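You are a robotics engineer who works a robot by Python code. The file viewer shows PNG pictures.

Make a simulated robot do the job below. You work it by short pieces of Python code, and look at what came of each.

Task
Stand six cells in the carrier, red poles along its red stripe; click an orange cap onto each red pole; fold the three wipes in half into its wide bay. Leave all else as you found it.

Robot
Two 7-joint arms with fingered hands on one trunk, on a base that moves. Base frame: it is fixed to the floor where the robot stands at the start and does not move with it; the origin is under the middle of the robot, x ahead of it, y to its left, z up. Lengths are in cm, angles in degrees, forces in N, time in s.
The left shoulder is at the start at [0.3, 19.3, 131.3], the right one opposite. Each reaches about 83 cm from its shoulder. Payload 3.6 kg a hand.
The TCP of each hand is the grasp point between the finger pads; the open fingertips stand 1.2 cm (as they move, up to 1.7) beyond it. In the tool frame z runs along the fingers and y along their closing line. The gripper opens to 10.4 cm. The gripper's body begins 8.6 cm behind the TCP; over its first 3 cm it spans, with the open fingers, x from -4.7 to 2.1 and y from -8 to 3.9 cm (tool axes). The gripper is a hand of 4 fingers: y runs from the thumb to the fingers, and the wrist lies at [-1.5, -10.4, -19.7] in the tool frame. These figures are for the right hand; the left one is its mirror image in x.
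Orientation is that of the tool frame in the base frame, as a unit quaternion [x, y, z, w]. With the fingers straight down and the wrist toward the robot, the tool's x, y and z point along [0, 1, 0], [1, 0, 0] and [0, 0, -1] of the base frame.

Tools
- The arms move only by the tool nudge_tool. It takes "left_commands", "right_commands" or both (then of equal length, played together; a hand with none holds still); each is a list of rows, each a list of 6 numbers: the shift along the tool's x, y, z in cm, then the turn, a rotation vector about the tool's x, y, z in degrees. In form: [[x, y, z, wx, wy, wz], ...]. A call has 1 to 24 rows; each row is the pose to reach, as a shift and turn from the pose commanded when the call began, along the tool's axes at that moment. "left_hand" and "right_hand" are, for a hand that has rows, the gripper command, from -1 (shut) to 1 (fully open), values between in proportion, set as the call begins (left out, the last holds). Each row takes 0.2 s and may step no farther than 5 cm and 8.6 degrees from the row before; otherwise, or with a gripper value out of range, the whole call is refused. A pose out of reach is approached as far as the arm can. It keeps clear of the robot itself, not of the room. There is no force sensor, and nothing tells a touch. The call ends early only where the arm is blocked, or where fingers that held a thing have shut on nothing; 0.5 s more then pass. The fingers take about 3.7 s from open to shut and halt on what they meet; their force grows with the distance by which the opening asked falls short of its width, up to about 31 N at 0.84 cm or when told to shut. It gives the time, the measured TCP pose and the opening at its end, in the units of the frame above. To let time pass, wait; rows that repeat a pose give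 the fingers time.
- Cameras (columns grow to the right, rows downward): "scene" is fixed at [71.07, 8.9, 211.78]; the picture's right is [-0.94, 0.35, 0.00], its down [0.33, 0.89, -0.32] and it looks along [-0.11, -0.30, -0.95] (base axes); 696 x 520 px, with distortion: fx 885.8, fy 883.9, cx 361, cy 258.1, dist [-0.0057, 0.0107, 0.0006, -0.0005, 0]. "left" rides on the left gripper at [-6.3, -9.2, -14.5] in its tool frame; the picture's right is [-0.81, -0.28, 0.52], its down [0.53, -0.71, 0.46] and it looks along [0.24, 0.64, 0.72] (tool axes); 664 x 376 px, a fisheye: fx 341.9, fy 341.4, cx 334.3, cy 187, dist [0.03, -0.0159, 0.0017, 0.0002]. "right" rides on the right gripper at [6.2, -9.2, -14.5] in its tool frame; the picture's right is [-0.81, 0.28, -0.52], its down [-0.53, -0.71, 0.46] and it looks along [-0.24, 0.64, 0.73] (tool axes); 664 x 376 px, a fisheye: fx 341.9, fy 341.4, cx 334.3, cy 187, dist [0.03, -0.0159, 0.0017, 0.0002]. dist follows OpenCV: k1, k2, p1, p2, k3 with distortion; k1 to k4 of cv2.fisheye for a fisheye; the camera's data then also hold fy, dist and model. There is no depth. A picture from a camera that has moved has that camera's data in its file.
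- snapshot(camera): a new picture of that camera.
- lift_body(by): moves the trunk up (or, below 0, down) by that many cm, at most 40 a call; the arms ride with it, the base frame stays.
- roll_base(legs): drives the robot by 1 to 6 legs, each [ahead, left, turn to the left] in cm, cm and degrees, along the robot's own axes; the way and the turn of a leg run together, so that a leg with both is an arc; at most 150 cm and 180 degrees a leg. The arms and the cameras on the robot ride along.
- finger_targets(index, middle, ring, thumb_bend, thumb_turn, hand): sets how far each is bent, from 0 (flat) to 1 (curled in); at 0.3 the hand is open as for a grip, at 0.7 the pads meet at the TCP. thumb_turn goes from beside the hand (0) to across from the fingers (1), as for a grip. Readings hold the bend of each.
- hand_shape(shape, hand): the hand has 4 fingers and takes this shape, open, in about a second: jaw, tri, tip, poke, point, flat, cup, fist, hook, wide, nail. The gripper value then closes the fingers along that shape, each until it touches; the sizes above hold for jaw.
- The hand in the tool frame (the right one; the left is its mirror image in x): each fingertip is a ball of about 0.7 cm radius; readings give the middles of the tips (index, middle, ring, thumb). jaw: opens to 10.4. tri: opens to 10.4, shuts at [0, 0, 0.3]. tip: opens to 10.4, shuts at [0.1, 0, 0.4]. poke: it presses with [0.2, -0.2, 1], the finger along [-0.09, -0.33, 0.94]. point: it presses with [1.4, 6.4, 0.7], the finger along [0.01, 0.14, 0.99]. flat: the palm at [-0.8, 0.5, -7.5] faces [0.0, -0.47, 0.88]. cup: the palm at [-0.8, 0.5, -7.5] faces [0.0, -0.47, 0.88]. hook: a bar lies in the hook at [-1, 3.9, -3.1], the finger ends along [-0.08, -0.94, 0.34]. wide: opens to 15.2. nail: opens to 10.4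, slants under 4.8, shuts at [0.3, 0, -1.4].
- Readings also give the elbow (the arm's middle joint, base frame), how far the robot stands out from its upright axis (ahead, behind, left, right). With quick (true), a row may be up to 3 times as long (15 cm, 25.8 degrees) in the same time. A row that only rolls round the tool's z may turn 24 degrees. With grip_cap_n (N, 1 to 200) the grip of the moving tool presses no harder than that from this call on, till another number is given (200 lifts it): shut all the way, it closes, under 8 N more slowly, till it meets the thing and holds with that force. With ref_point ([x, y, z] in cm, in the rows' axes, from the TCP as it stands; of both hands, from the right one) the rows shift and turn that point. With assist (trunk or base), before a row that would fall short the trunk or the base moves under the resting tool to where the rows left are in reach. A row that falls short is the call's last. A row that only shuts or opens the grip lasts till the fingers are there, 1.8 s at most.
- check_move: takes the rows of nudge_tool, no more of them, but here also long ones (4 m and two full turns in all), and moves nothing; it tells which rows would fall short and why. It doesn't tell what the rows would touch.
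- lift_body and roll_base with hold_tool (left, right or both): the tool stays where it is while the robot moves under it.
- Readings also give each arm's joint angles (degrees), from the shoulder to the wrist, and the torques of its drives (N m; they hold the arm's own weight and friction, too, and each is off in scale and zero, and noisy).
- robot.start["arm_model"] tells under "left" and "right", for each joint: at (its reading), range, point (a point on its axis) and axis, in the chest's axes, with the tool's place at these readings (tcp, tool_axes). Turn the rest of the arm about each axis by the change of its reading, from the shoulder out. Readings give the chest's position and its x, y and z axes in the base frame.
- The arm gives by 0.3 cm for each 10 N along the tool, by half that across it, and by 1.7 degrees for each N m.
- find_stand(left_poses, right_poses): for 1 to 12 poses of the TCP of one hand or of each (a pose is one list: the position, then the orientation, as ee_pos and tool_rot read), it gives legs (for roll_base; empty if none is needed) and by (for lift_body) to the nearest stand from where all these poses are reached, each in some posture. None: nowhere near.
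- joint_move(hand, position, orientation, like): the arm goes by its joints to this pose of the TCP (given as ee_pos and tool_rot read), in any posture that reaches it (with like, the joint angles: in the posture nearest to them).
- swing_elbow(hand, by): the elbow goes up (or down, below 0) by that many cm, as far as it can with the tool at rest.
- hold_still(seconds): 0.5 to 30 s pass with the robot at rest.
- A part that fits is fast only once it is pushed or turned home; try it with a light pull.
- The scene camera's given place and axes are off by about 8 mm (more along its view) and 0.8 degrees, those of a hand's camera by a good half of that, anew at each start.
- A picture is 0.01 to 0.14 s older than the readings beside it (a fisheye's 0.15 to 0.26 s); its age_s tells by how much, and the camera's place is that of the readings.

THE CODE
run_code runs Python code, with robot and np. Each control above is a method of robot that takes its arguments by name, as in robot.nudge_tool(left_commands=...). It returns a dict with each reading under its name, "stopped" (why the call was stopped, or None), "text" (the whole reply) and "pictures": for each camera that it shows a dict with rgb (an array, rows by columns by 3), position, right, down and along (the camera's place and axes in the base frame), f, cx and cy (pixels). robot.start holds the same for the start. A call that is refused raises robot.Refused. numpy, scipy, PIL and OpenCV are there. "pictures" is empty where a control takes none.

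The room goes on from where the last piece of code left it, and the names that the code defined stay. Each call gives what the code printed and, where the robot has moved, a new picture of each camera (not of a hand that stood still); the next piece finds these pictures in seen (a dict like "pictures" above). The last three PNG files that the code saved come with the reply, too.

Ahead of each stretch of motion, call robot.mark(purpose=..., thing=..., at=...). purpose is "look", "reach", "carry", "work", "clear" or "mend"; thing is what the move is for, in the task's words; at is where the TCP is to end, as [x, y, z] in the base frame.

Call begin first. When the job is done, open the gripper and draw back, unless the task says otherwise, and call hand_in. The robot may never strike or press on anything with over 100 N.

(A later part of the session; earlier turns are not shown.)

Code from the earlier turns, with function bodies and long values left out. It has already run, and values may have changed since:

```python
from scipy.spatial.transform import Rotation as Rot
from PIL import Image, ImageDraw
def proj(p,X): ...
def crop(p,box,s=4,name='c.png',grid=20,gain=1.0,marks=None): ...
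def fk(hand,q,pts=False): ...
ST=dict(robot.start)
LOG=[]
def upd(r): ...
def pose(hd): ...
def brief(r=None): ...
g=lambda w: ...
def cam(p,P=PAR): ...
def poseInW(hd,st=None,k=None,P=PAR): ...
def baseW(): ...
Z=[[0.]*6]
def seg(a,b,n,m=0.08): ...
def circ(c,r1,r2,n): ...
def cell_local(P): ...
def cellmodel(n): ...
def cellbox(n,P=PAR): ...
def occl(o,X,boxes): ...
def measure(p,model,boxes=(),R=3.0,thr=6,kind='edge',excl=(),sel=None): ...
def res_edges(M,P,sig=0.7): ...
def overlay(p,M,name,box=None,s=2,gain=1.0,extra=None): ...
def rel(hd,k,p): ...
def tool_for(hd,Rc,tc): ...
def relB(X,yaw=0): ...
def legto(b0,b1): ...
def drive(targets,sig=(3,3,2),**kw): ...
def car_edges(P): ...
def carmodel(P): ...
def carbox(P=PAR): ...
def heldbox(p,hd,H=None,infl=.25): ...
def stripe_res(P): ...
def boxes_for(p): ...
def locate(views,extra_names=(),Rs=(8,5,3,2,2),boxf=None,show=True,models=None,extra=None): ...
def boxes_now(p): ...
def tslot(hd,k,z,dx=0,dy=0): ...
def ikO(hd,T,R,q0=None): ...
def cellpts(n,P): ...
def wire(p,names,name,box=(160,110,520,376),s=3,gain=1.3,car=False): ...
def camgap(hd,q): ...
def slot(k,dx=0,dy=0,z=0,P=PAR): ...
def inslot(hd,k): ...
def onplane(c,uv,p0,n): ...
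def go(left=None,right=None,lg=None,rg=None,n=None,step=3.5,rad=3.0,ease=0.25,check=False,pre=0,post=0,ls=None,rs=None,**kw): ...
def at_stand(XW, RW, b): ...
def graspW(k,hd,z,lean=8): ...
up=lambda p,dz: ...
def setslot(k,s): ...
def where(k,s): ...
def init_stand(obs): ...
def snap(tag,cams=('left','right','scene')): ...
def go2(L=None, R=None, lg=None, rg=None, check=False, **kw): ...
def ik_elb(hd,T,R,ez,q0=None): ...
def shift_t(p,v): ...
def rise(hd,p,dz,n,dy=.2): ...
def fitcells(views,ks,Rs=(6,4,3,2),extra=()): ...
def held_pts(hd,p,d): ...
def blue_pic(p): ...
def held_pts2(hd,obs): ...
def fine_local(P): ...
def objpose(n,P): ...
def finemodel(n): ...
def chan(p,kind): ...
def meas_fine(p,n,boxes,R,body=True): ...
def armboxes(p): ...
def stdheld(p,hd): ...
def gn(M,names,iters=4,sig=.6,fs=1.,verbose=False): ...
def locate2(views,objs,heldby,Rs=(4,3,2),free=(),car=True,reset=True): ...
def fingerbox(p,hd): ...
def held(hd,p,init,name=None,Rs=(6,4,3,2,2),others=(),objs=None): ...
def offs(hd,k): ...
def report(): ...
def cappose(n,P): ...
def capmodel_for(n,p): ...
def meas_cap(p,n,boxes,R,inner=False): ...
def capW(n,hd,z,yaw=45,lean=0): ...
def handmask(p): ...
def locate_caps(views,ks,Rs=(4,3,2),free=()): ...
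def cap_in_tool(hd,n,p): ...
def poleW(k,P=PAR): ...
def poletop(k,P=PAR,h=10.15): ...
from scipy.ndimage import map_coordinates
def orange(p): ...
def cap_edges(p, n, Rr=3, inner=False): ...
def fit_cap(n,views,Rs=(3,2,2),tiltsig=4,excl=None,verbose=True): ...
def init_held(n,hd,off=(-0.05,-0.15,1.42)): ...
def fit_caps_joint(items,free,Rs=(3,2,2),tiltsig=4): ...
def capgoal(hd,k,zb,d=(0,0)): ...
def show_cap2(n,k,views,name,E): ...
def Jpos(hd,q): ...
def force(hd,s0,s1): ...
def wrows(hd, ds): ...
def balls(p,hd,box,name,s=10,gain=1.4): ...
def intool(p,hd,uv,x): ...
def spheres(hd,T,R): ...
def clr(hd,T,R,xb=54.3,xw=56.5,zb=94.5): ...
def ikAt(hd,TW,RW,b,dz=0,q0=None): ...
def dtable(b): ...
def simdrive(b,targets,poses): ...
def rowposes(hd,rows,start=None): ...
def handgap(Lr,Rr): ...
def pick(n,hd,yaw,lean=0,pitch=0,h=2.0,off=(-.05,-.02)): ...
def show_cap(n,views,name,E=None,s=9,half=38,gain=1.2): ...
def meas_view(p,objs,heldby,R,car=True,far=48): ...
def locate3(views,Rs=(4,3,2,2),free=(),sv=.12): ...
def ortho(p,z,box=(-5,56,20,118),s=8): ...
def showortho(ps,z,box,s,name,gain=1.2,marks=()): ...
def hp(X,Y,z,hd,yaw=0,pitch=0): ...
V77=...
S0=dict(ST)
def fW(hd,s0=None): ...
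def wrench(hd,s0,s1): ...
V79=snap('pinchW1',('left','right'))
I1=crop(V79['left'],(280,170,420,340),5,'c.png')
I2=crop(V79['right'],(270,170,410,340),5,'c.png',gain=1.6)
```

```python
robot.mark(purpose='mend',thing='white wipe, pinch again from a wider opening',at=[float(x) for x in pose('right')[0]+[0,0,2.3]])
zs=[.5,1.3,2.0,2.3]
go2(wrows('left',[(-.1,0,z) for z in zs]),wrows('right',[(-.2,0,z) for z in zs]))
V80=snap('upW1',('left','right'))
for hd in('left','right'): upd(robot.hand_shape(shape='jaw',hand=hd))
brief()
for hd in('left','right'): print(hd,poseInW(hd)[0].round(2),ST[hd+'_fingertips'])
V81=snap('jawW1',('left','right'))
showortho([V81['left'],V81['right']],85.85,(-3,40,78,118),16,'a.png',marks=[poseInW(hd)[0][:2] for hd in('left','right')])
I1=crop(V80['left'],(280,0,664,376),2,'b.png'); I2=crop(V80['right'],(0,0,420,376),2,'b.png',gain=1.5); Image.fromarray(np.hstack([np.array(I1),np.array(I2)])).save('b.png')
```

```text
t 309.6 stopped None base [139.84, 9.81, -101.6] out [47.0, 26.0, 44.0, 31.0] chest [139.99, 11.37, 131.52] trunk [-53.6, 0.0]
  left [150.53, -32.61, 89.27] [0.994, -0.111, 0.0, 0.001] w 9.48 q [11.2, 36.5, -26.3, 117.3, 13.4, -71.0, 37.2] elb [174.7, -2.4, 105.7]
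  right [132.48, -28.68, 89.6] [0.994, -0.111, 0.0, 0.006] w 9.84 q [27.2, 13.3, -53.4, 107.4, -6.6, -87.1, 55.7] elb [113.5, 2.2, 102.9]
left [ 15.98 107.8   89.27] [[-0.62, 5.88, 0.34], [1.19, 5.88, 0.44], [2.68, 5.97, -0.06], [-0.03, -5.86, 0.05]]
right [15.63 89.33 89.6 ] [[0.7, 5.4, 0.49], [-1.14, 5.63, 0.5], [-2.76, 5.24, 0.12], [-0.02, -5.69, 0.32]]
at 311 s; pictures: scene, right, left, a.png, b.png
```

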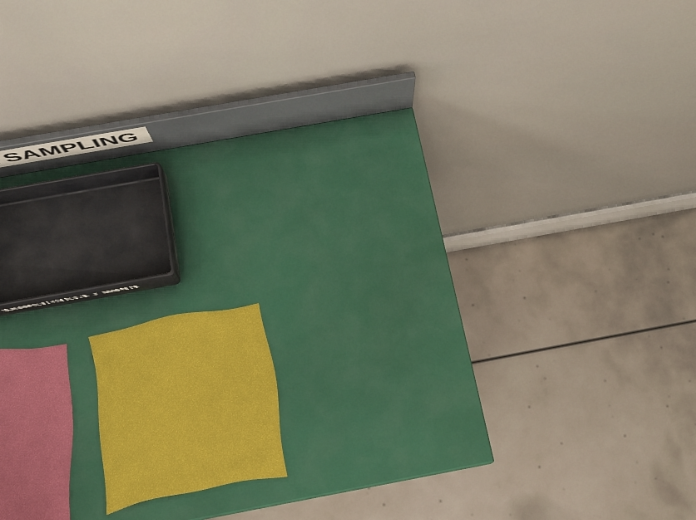

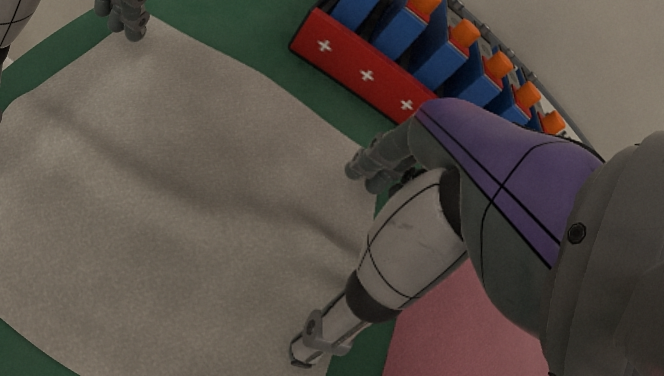

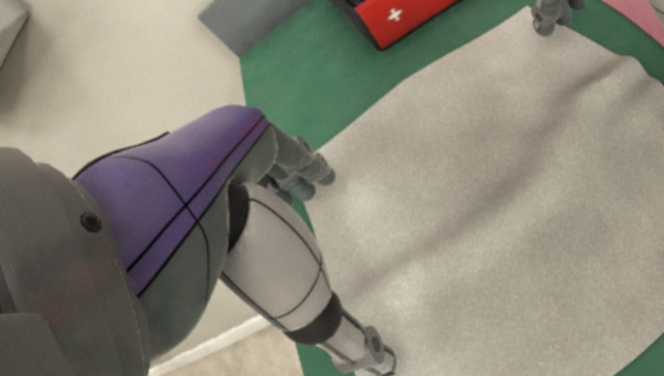

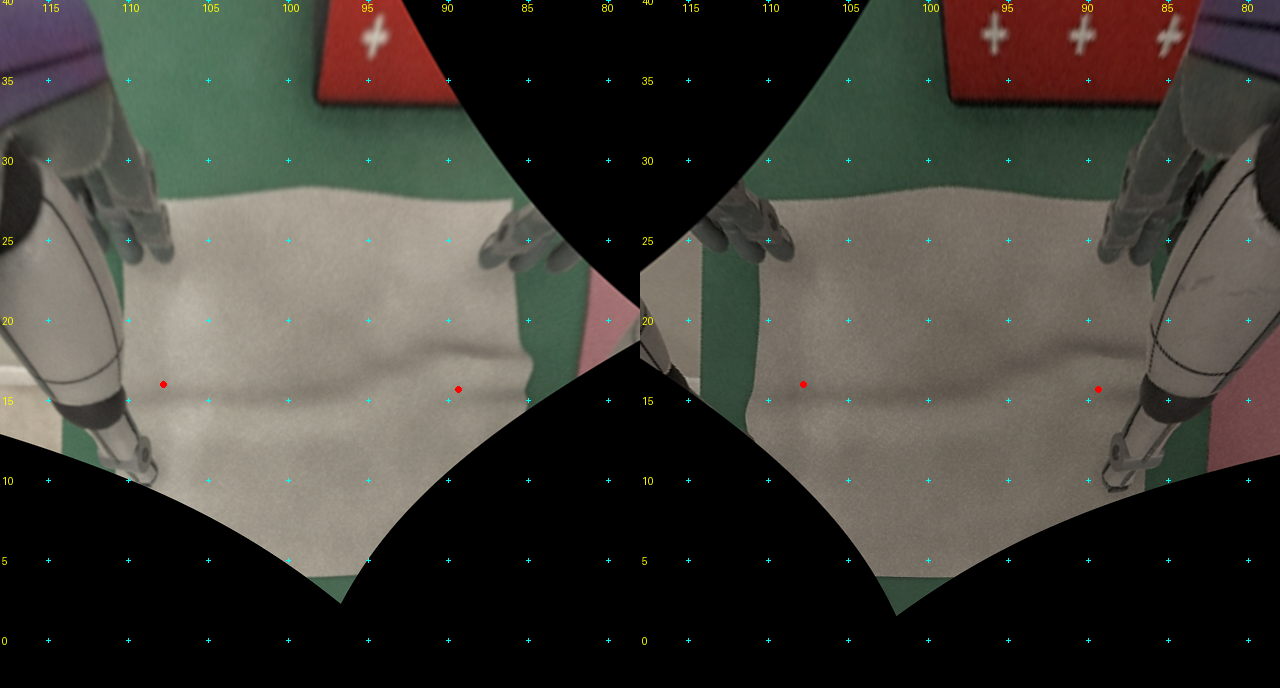

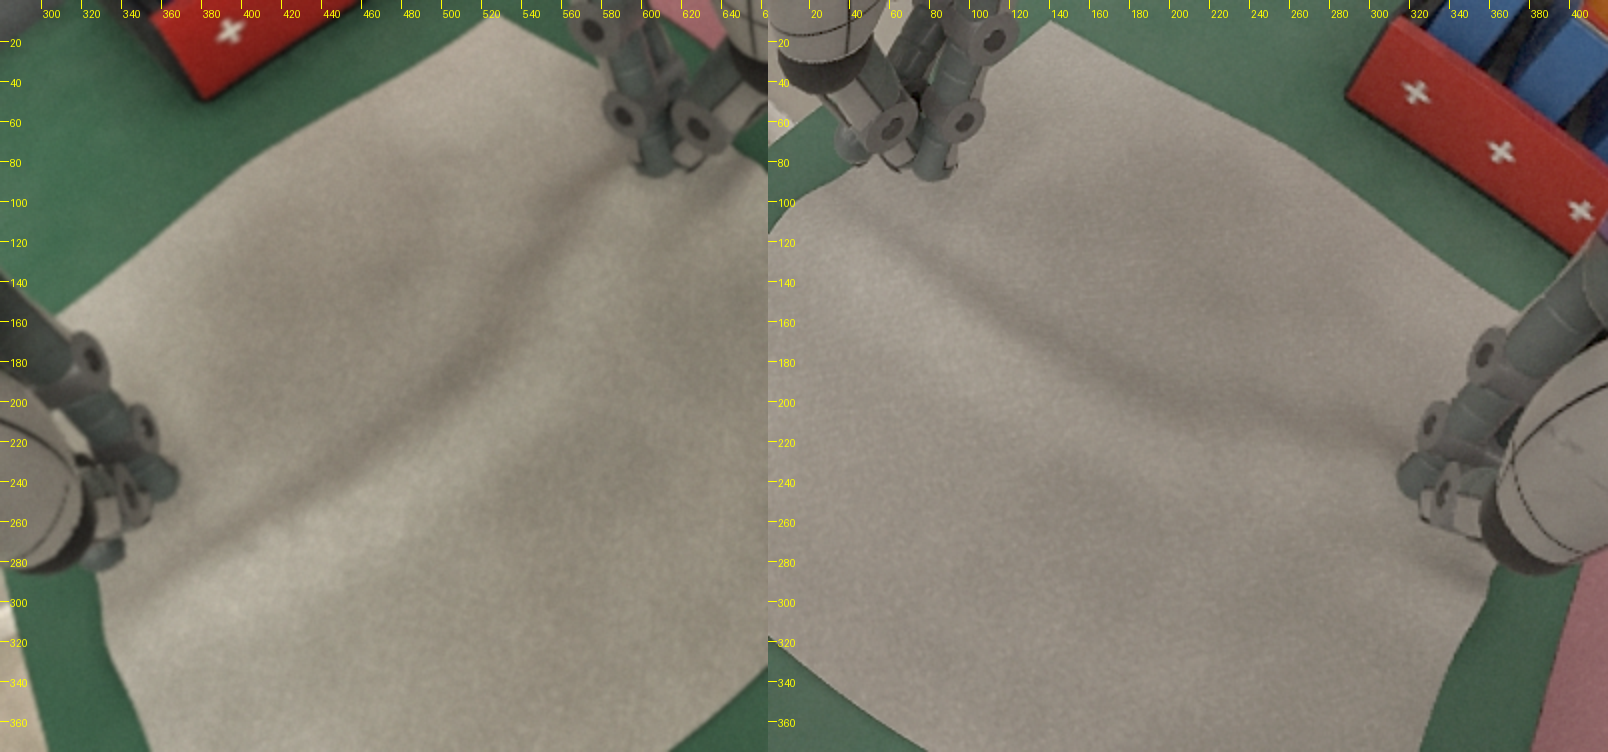

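```python
seen_=set()
for p in LOG:
    for hd in('left','right'):
        st=p['st']; f=np.array(st.get(hd+'_fingertips',[[0,0,-9]]*4))
        if f[2,2]>-2:
            key=(round(f[0,1]-f[3,1],1),hd)
            if key not in seen_: seen_.add(key); print(hd,st[hd+'_width'],f[:,1].round(2),f[:,2].round(2))
def edges(V,z=85.85):
    # far and near edge of the wipe along a few lines of Y, from both hand cameras
    out={}
    for hd in('left','right'):
        p=V[hd]; c=cam(p); im=p['rgb'].astype(float)
        for Y in EY:
            for nm,(a,b) in(('far',(31.5,17)),('near',(0.5,14))):
                xs=np.linspace(a,b,300); uv=proj(c,np.c_[xs,0*xs+Y,0*xs+z]); ok=(uv[:,0]>1)&(uv[:,0]<662)&(uv[:,1]>1)&(uv[:,1]<374)
                col=np.stack([map_coordinates(im[...,j],[uv[:,1],uv[:,0]],order=1) for j in range(3)],1); gr=(col[:,1]-col[:,0])/(col[:,1]+col[:,0]+1)
                k=np.where(ok[:-1]&ok[1:]&(gr[:-1]>.07)&(gr[1:]<=.07))[0]
                if len(k): out.setdefault((nm,Y),[]).append(xs[k[0]])
    return {k:round(float(np.mean(v)),2) for k,v in sorted(out.items())}
EY=[92,98.5,105]
print(edges(V77)); print(edges(V81))
```

```text
left 10.36 [ 5.74  5.9   6.02 -5.91] [0.32 0.42 0.01 0.19]
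right 10.36 [ 5.78  5.89  5.87 -5.86] [ 0.36  0.42 -0.02  0.2 ]
left 4.72 [ 3.14  3.12  3.23 -3.21] [ 0.43  0.41 -0.03  0.3 ]
right 4.84 [ 3.21  3.1   3.16 -3.27] [ 0.36  0.29 -0.02  0.22]
left 1.92 [ 1.72  1.76  1.68 -1.92] [ 0.39  0.41 -0.05  0.31]
right 1.84 [ 1.68  1.8   1.67 -1.79] [0.4  0.35 0.11 0.36]
right 1.8 [ 1.67  1.64  1.48 -1.9 ] [0.26 0.4  0.02 0.19]
left 1.72 [ 1.61  1.74  1.61 -1.9 ] [0.44 0.39 0.06 0.23]
left 3.96 [ 2.68  2.71  2.67 -2.85] [ 0.38  0.42 -0.01  0.31]
right 4.16 [ 2.7   2.73  2.79 -2.83] [0.35 0.41 0.03 0.33]
left 1.6 [ 1.73  1.51  1.27 -1.99] [0.29 0.37 0.01 0.26]
left 3.04 [ 2.14  2.1   2.22 -2.36] [0.39 0.4  0.06 0.28]
right 2.88 [ 2.14  2.08  2.23 -2.29] [0.39 0.4  0.1  0.3 ]
left 4.2 [ 2.81  2.78  2.89 -2.87] [ 0.37  0.42 -0.02  0.34]
right 4.08 [ 2.84  2.74  2.93 -2.92] [ 0.41  0.37 -0.06  0.29]
left 2.0 [ 1.51  1.47  1.57 -2.24] [0.34 0.21 0.02 0.28]
left 2.08 [ 1.72  1.7   1.69 -2.28] [0.48 0.41 0.11 0.31]
right 1.68 [ 2.02  1.88  1.53 -1.66] [0.48 0.39 0.03 0.25]
left 2.92 [ 2.07  2.02  2.26 -2.32] [0.47 0.4  0.02 0.27]
left 2.88 [ 2.07  2.02  2.26 -2.16] [0.47 0.4  0.02 0.32]
right 2.76 [ 2.12  2.07  2.1  -2.21] [0.38 0.42 0.01 0.23]
left 9.48 [ 5.88  5.88  5.97 -5.86] [ 0.34  0.44 -0.06  0.05]
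right 9.84 [ 5.4   5.63  5.24 -5.69] [0.49 0.5  0.12 0.32]
{('far', 92): 28.32, ('far', 98.5): 29.15, ('far', 105): 28.59}
{('far', 92): 27.72, ('far', 98.5): 28.44, ('far', 105): 27.77, ('near', 98.5): 3.93}
at 311 s; pictures: none, as the robot has not moved
```

```python
robot.mark(purpose='reach',thing='white wipe',at=[float(x) for x in pose('right')[0]-[0,0,2.5]])
S_=dict(ST); fr=[.3,.6,.85,1]
go2(wrows('left',[(-.1,0,-1.75*f) for f in fr]),wrows('right',[(-.15,0,-2.05*f) for f in fr])); S0=dict(ST)
for hd in('left','right'): print(hd,poseInW(hd)[0].round(2),ST[hd+'_width'])
dz={hd:poseInW(hd)[0][2]-87.0 for hd in('left','right')}
go2(wrows('left',[(0,0,-dz['left']*f) for f in(.6,1)]),wrows('right',[(0,0,-dz['right']*f) for f in(.6,1)]))
for hd in('left','right'): print(hd,poseInW(hd)[0].round(2),fW(hd),wrench(hd,S0,ST)[0],ST[hd+'_fingertips'])
V82=snap('touchW1b',('left','right')); print(edges(V82))
```

```text
left [ 15.87 107.77  87.54] 9.48
right [15.46 89.28 87.52] 9.84
left [ 15.91 107.84  87.07] [-0.3 -1.8 -2.3] [-1.57 -0.61  1.58  0.08  0.2  -0.09] [[-0.62, 5.88, 0.34], [1.1, 5.85, 0.3], [2.68, 5.97, -0.06], [-0.03, -5.86, 0.05]]
right [15.49 89.37 87.12] [ 0.7  1.4 -3.7] [ 1.1   0.04  2.81  0.12 -0.2   0.1 ] [[0.66, 5.79, 0.26], [-1.15, 5.92, 0.48], [-2.76, 6.0, 0.04], [0.02, -5.9, 0.2]]
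{('far', 92): 27.69, ('far', 98.5): 28.44, ('far', 105): 27.74, ('near', 98.5): 3.93}
at 315 s; pictures: scene, right, left
```

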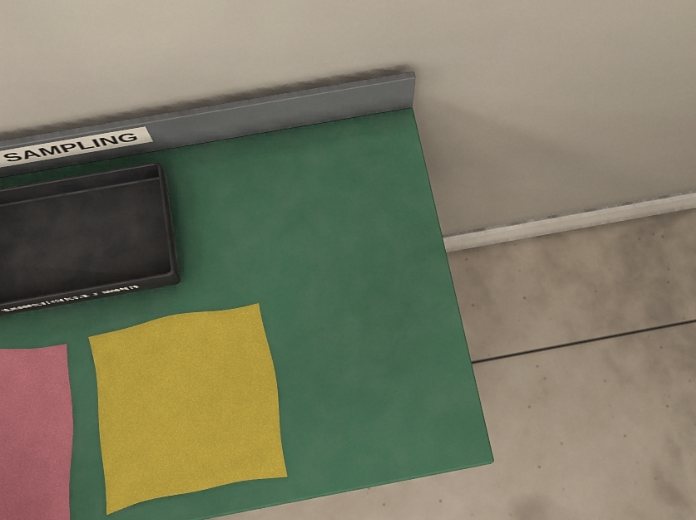

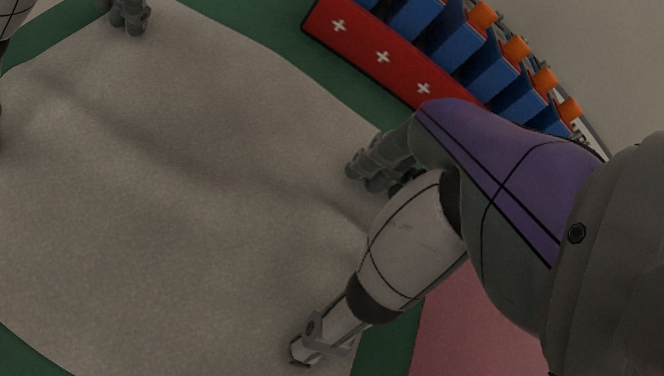

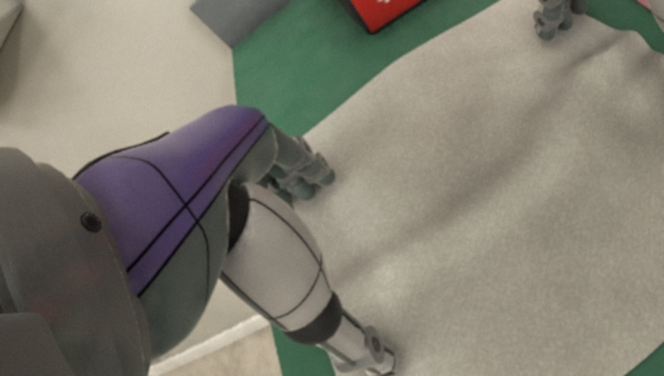

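```python
robot.mark(purpose='work',thing='white wipe, pinch its middle line',at=[float(x) for x in pose('right')[0]])
go2(Z*4,Z*4,lg=g(7.4),rg=g(7.4),grip_cap_n=7)
for hd in('left','right'): print(hd,ST['t'],poseInW(hd)[0].round(2),fW(hd),ST[hd+'_width'],ST[hd+'_fingertips'])
V83=snap('close1',('left','right')); print(edges(V83))
showortho([V83['left'],V83['right']],85.85,(-3,40,78,118),16,'a.png',marks=[poseInW(hd)[0][:2] for hd in('left','right')])
```

```text
left 318.3 [ 15.9  107.74  87.18] [ 1.   0.  -5.6] 6.8 [[-0.6, 3.48, 0.38], [1.15, 4.42, 0.48], [2.74, 3.55, 0.0], [-0.05, -4.21, 0.27]]
right 318.3 [15.42 89.4  87.23] [ 3.6  1.7 -8.2] 6.96 [[0.62, 3.63, 0.41], [-1.08, 3.91, 0.39], [-2.73, 3.39, -0.01], [0.03, -4.57, 0.33]]
{('far', 92): 26.0, ('far', 98.5): 27.01, ('far', 105): 26.53, ('near', 98.5): 4.41}
at 318 s; pictures: scene, right, left, a.png
```

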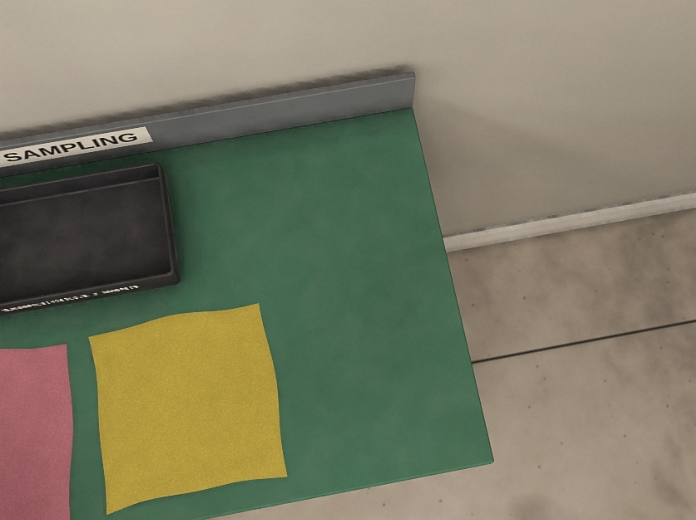

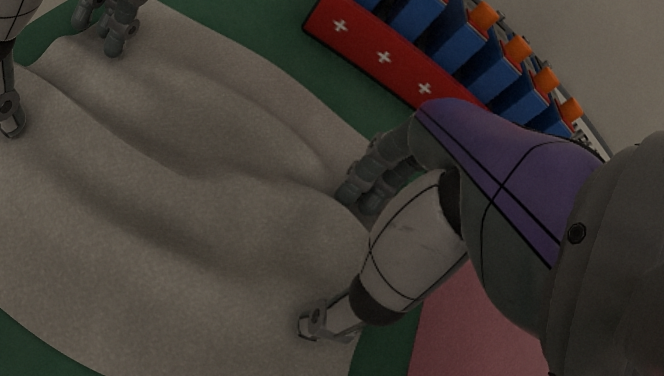

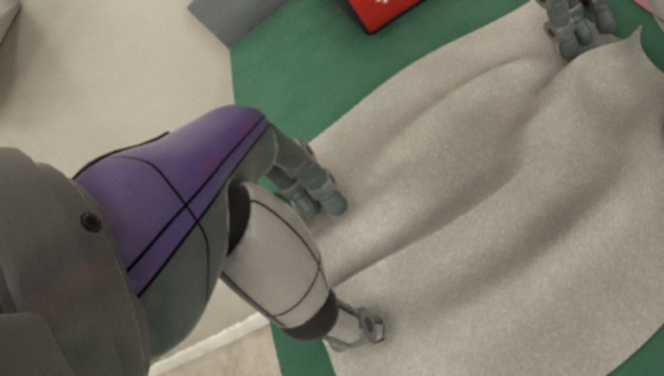

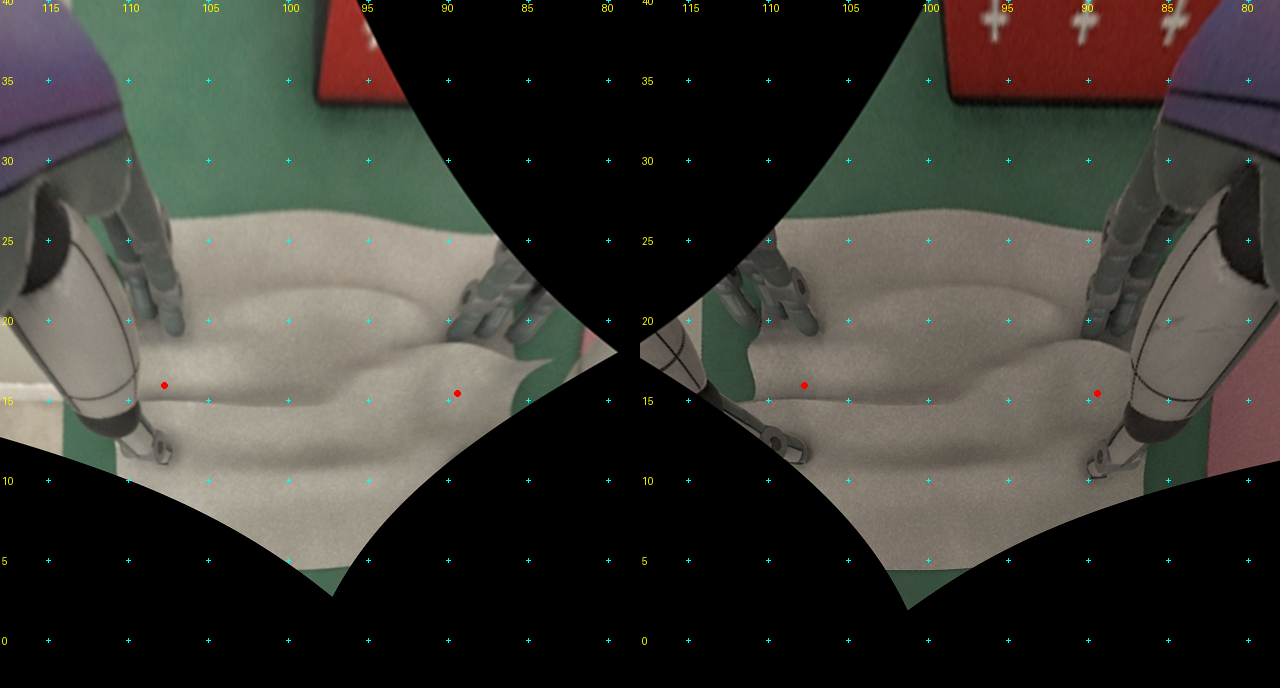

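```python
robot.mark(purpose='mend',thing='white wipe, smooth the pleats',at=[float(x) for x in pose('right')[0]])
t0=ST['t']
go2(Z*6,Z*6,lg=1,rg=1)
for hd in('left','right'): print(hd,ST['t']-t0,poseInW(hd)[0].round(2),fW(hd),ST[hd+'_width'],ST[hd+'_fingertips'])
V84=snap('open1',('left','right')); print(edges(V84))
showortho([V84['left'],V84['right']],85.85,(-3,40,78,118),16,'a.png',marks=[poseInW(hd)[0][:2] for hd in('left','right')])
```

```text
left 2.5 [ 15.95 107.8   87.08] [-2.6 -0.  -2.2] 9.68 [[-0.58, 5.79, 0.25], [1.14, 5.98, 0.33], [2.7, 5.84, 0.06], [-0.05, -5.98, 0.16]]
right 2.5 [15.47 89.35 87.12] [ 0.5  0.8 -4.1] 9.6 [[0.6, 5.67, 0.29], [-1.09, 5.87, 0.4], [-2.75, 5.99, 0.04], [0.04, -5.9, 0.13]]
{('far', 92): 27.57, ('far', 98.5): 28.64, ('far', 105): 27.98, ('near', 98.5): 4.38}
at 322 s; pictures: scene, right, left, a.png
```

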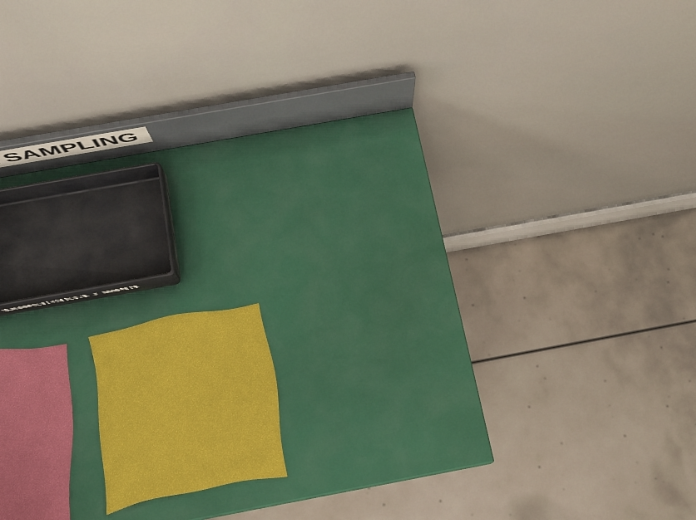

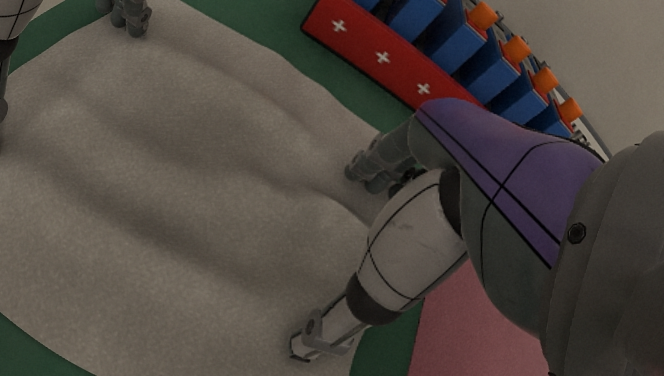

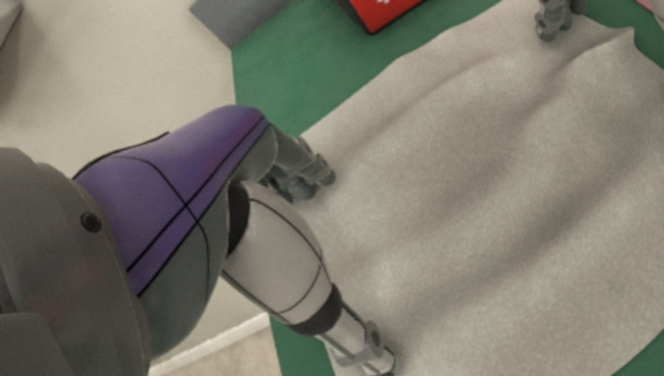

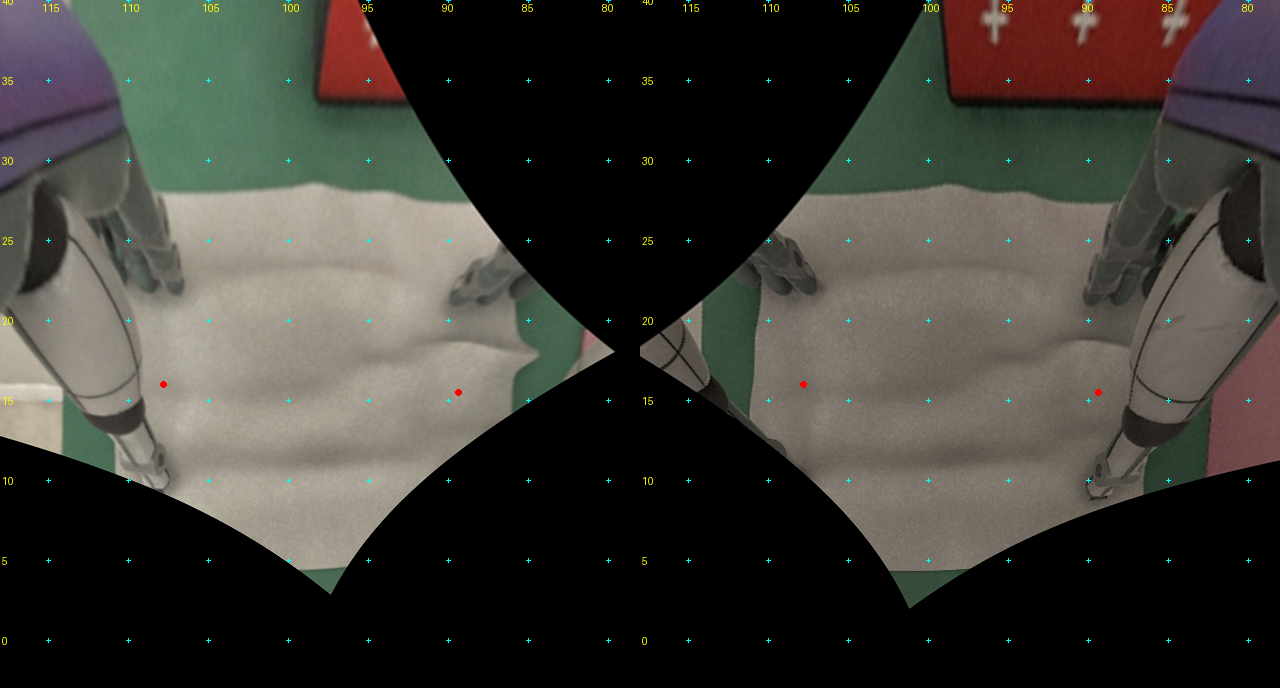

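```python
robot.mark(purpose='mend',thing='white wipe, narrow pinch on its middle line',at=[float(x) for x in pose('right')[0]])
go2(wrows('left',[(0,0,.7),(0,0,1.3)]),wrows('right',[(0,0,.7),(0,0,1.3)]))
zs=[.2,.3,.3,.3,.3,.3,.3,.2,0,-.3,-.6,-.9,-1.1,-1.22]
go2(wrows('left',[(0,0,z) for z in zs]),wrows('right',[(0.05,0,z*(1.13/1.22 if z<0 else 1)) for z in zs]),lg=g(4.4),rg=g(4.4),grip_cap_n=200)
for hd in('left','right'): print(hd,ST['t'],poseInW(hd)[0].round(2),fW(hd),ST[hd+'_width'],ST[hd+'_fingertips'])
V85=snap('touch2',('left','right')); print(edges(V85))
showortho([V85['left'],V85['right']],85.85,(-3,40,78,118),16,'a.png',marks=[poseInW(hd)[0][:2] for hd in('left','right')])
```

```text
left 327.1 [ 15.94 107.75  87.19] [ 0.6 -0.6 -0.8] 4.4 [[-0.6, 2.88, 0.41], [1.16, 2.82, 0.46], [2.69, 3.08, 0.0], [0.0, -2.99, 0.32]]
right 327.1 [15.52 89.34 87.27] [ 2.7  2.5 -4.7] 4.44 [[0.6, 2.96, 0.41], [-1.04, 2.86, 0.43], [-2.69, 3.03, 0.04], [-0.01, -3.04, 0.17]]
{('far', 92): 27.52, ('far', 98.5): 28.47, ('far', 105): 27.84, ('near', 98.5): 4.34}
at 327 s; pictures: scene, right, left, a.png
```

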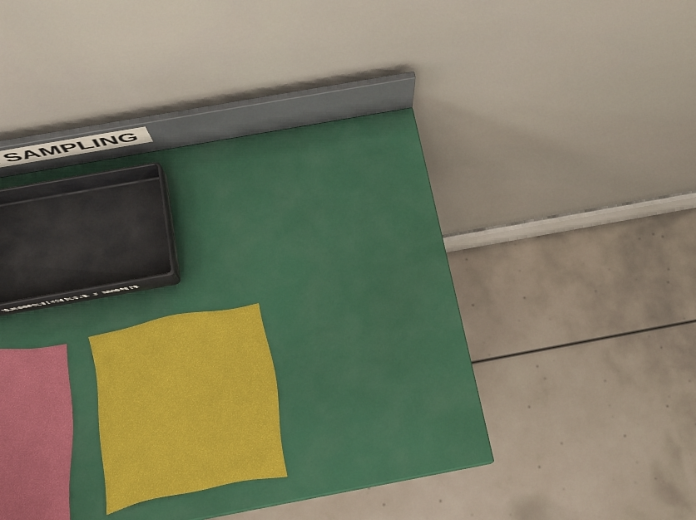

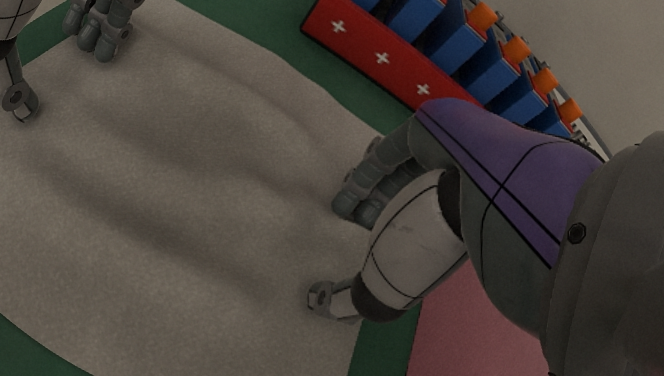

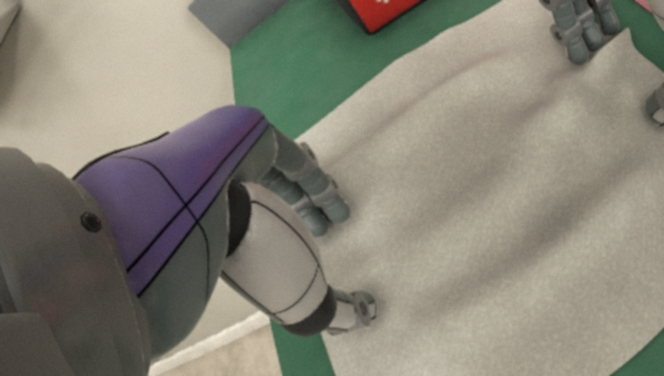

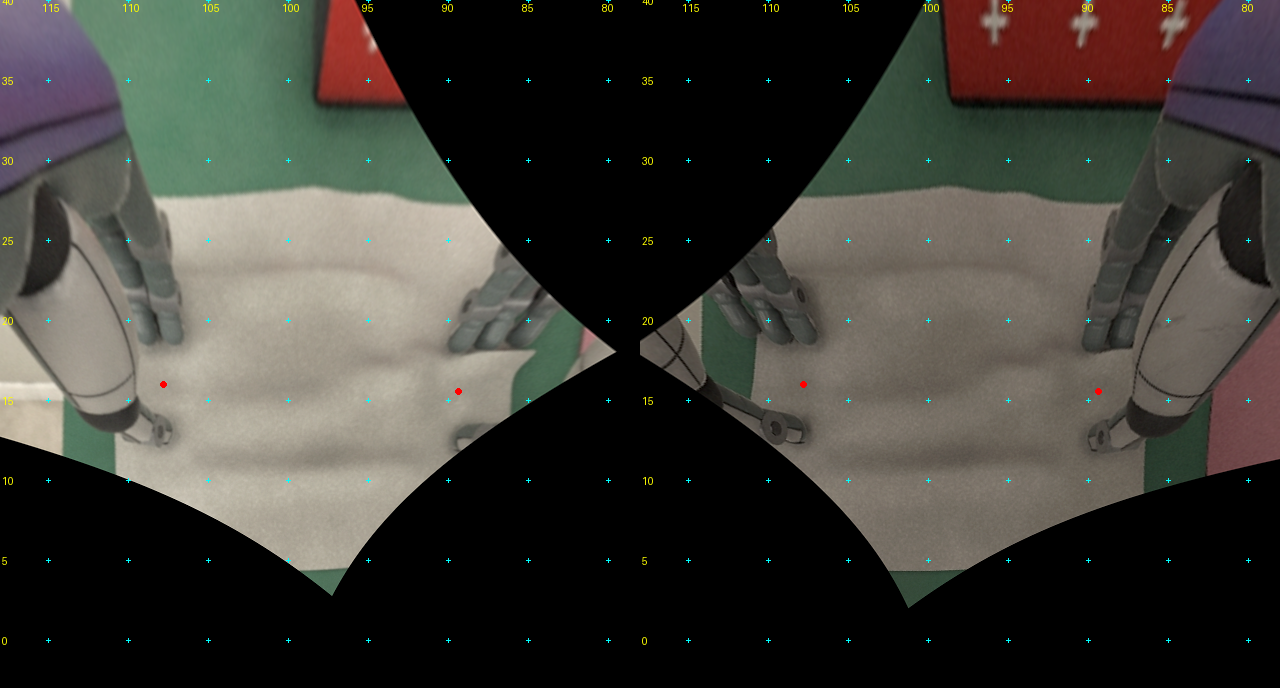

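```python
robot.mark(purpose='work',thing='white wipe, pinch its middle line',at=[float(x) for x in pose('right')[0]])
t0=ST['t']
go2(wrows('left',[(0,0,-.12)]*4),Z*4,lg=g(2.0),rg=g(2.0),grip_cap_n=7)
for hd in('left','right'): print(hd,ST['t']-t0,poseInW(hd)[0].round(2),fW(hd),ST[hd+'_width'],ST[hd+'_fingertips'])
V86=snap('close2',('left','right')); print(edges(V86))
I1=crop(V86['left'],(280,0,664,376),2,'b.png'); I2=crop(V86['right'],(0,0,420,376),2,'b.png',gain=1.5); Image.fromarray(np.hstack([np.array(I1),np.array(I2)])).save('b.png')
```

```text
left 1.3999999999999773 [ 16.04 107.75  87.11] [-0.5  0.4 -5.8] 2.68 [[-0.6, 1.88, 0.34], [1.14, 2.11, 0.3], [2.7, 1.72, 0.01], [-0.11, -1.27, 0.05]]
right 1.3999999999999773 [15.53 89.33 87.22] [ 1.6  0.8 -3.2] 2.16 [[0.55, 1.21, 0.21], [-1.16, 1.67, 0.24], [-2.64, 1.43, 0.01], [0.1, -1.06, 0.09]]
{('far', 92): 26.41, ('far', 98.5): 27.81, ('far', 105): 27.79, ('near', 98.5): 5.35}
at 329 s; pictures: scene, right, left, b.png
```

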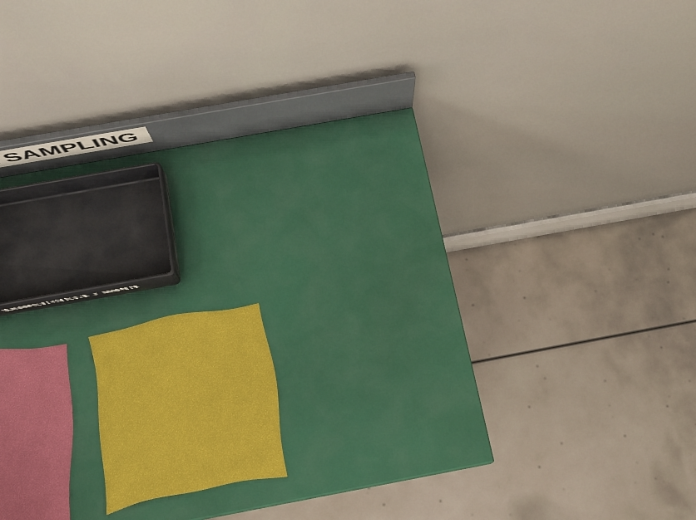

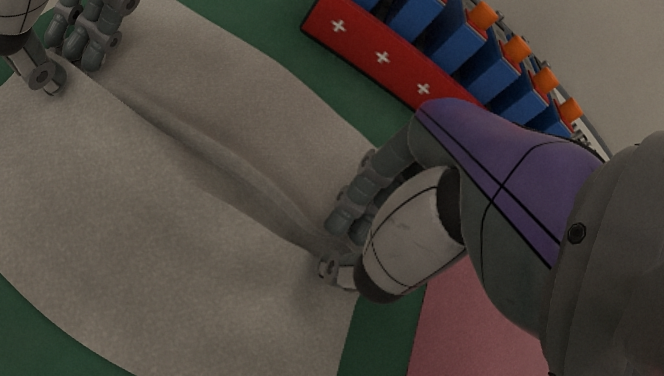

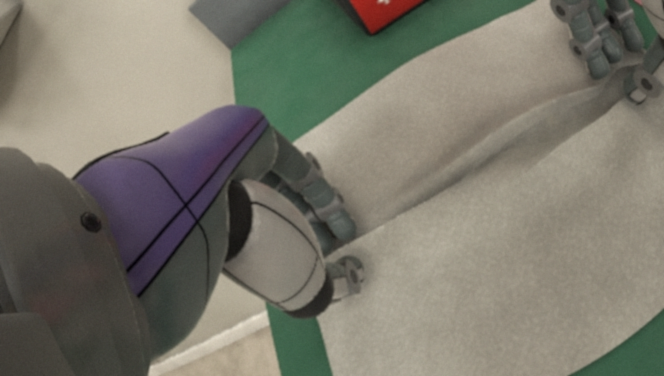

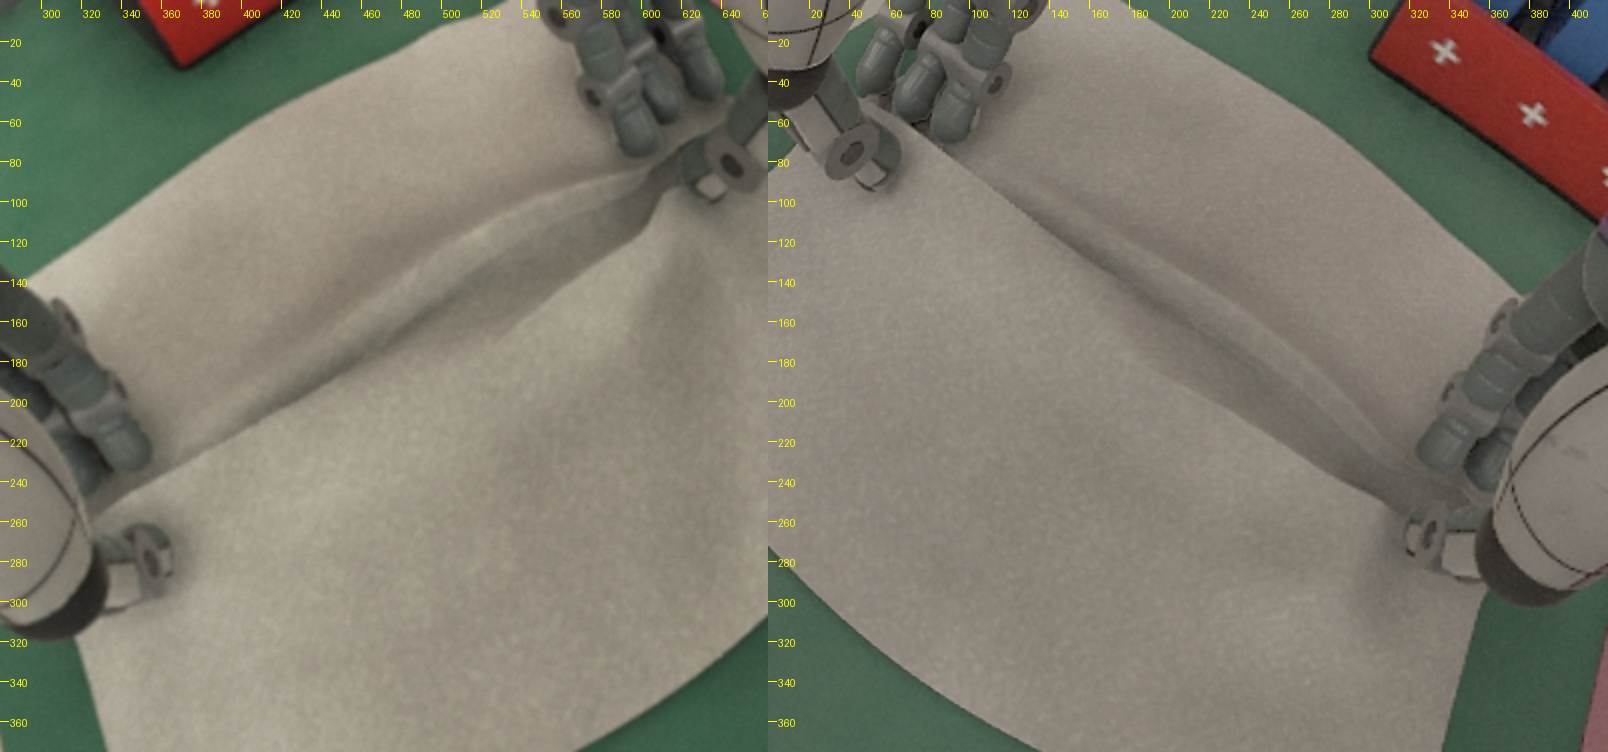

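```python
t0=ST['t']
go2(Z*3,Z*3,lg=-1,rg=-1,grip_cap_n=7)
for hd in('left','right'): print(hd,ST['t']-t0,poseInW(hd)[0].round(2),fW(hd),ST[hd+'_width'],ST[hd+'_fingertips'])
V87=snap('close3',('left','right')); print(edges(V87))
I1=crop(V87['left'],(280,0,664,376),2,'b.png'); I2=crop(V87['right'],(0,0,420,376),2,'b.png',gain=1.5); Image.fromarray(np.hstack([np.array(I1),np.array(I2)])).save('b.png')
I1=crop(V87['left'],(544,10,664,130),6,'a.png',gain=1.1,grid=10); I2=crop(V87['right'],(0,10,120,130),6,'a.png',gain=1.6,grid=10); Image.fromarray(np.hstack([np.array(I1),np.array(I2)])).save('a.png')
```

```text
left 1.8999999999999773 [ 16.1  107.76  87.17] [-2.1  0.1 -4.8] 1.24 [[-0.65, 1.41, 0.51], [1.05, 1.24, 0.36], [2.74, 0.95, -0.01], [-0.07, -0.65, -0.03]]
right 1.8999999999999773 [15.56 89.33 87.25] [ 1.3  1.3 -4. ] 1.36 [[0.62, 1.0, 0.28], [-1.12, 1.33, 0.25], [-2.7, 0.88, 0.02], [0.13, -0.79, 0.18]]
{('far', 92): 26.14, ('far', 98.5): 27.47, ('far', 105): 27.45, ('near', 98.5): 5.74}
at 331 s; pictures: scene, left, b.png, a.png
```

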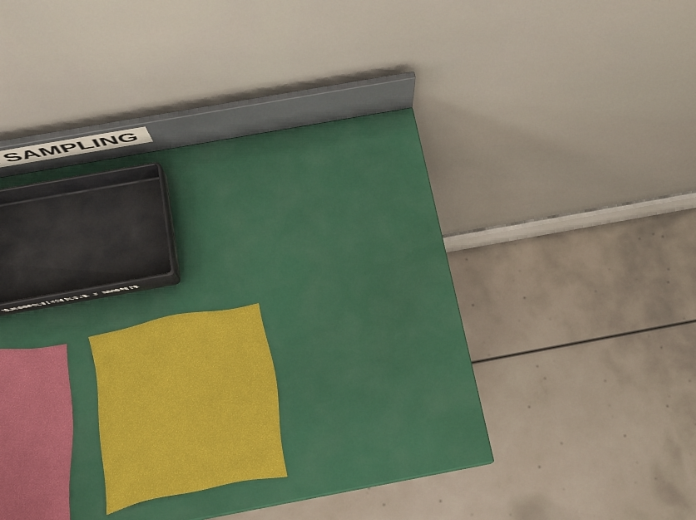

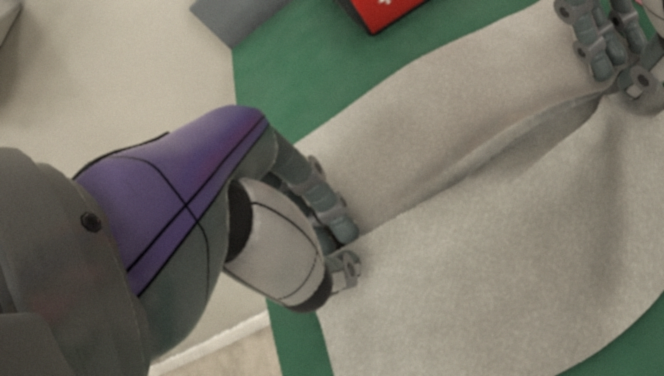

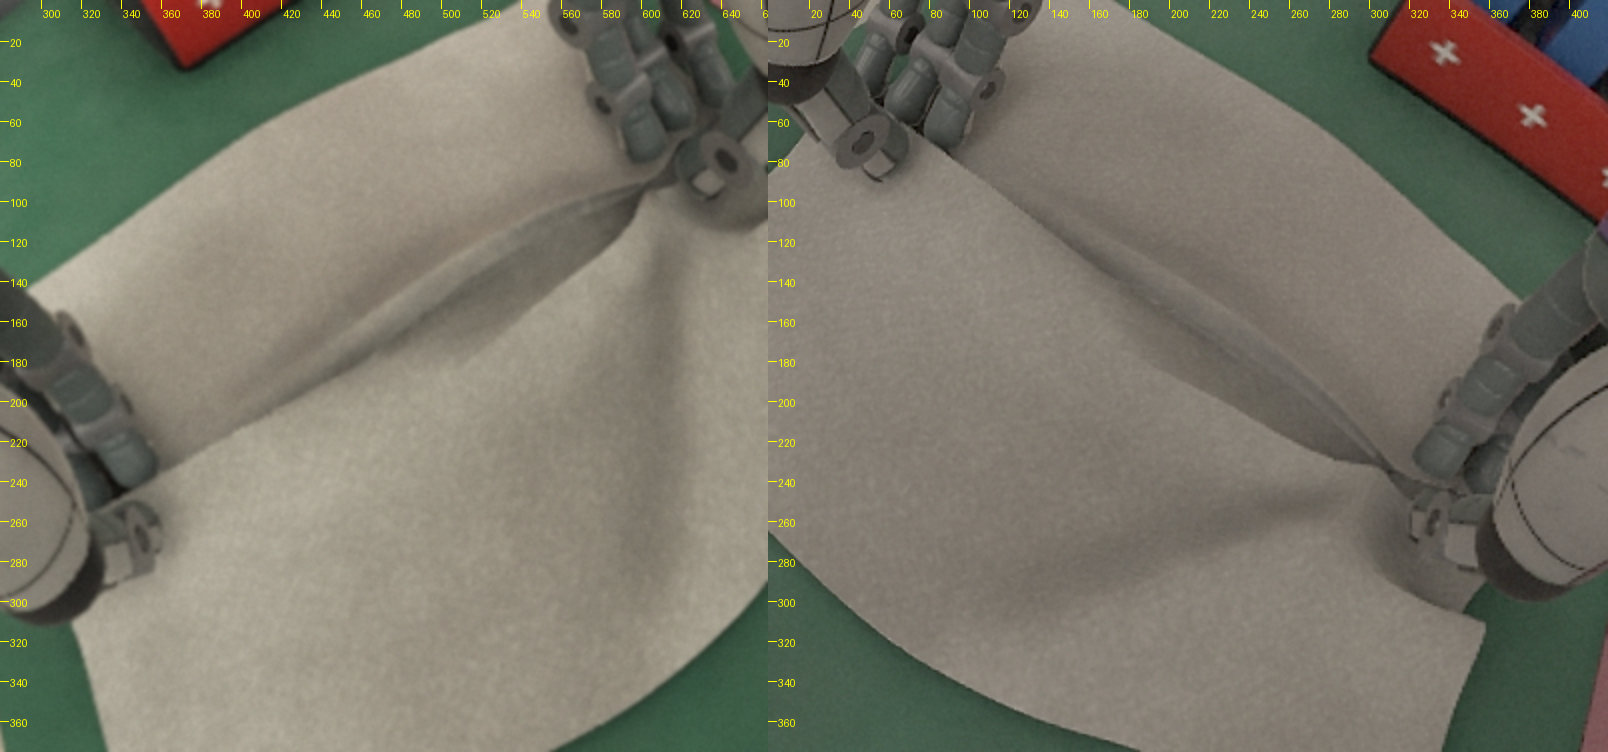

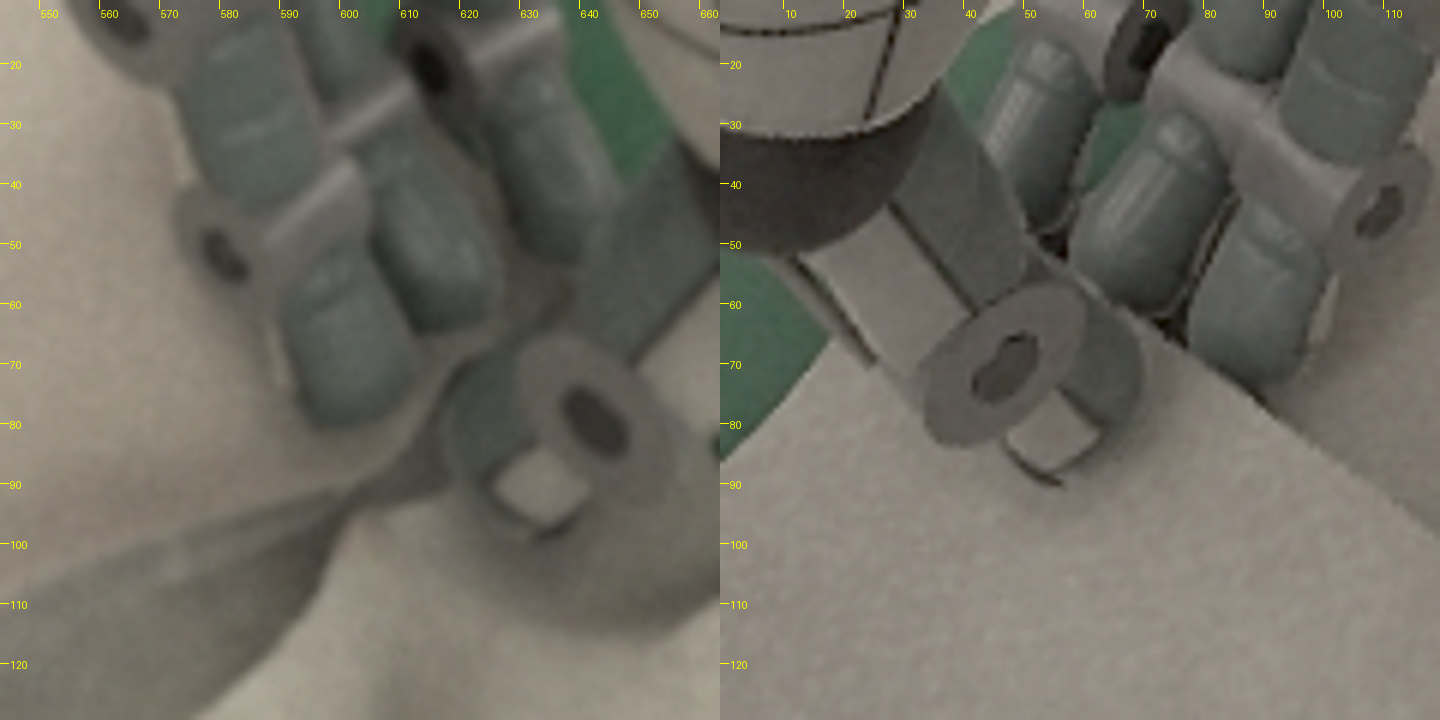

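```python
robot.mark(purpose='carry',thing='white wipe',at=[float(x) for x in pose('right')[0]+[0,0,3]])
go2(Z*4,Z*4,lg=-1,rg=-1,grip_cap_n=15)
for hd in('left','right'): print(hd,poseInW(hd)[0].round(2),fW(hd),ST[hd+'_width'],ST[hd+'_fingertips'])
zs=[.3,.8,1.5,2.3,3.0]
go2(wrows('left',[(0,0,z) for z in zs]),wrows('right',[(0,0,z) for z in zs]))
for hd in('left','right'): print(hd,poseInW(hd)[0].round(2),fW(hd),ST[hd+'_width'],ST[hd+'_fingertips'])
V88=snap('lift1',('left','right')); print(edges(V88))
I1=crop(V88['left'],(280,0,664,376),2,'b.png'); I2=crop(V88['right'],(0,0,420,376),2,'b.png',gain=1.5); Image.fromarray(np.hstack([np.array(I1),np.array(I2)])).save('b.png')
```

```text
left [ 16.02 107.79  87.18] [-4.1  0.2 -2.7] 0.64 [[-0.67, 1.07, 0.3], [1.13, 0.87, 0.32], [2.71, 0.63, -0.1], [-0.09, -0.29, -0.05]]
right [15.59 89.33 87.41] [ 1.   1.9 -7.4] 0.72 [[0.64, 0.98, 0.41], [-1.1, 0.93, 0.18], [-2.73, 0.64, 0.01], [0.12, -0.38, 0.13]]
left [ 15.88 107.83  89.89] [-0.5  1.9  1.8] 0.32 [[-0.7, 0.87, 0.46], [1.1, 0.71, 0.32], [2.74, 0.28, 0.06], [-0.1, -0.3, 0.04]]
right [15.51 89.41 90.21] [ 2.6  0.4 -2.5] 0.56 [[0.64, 0.98, 0.41], [-1.09, 0.75, 0.29], [-2.71, 0.5, -0.01], [0.1, -0.25, -0.01]]
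{('far', 92): 25.2, ('far', 98.5): 26.8, ('far', 105): 26.8, ('near', 98.5): 6.44, ('near', 105): 6.96}
at 334 s; pictures: scene, right, left, b.png
```

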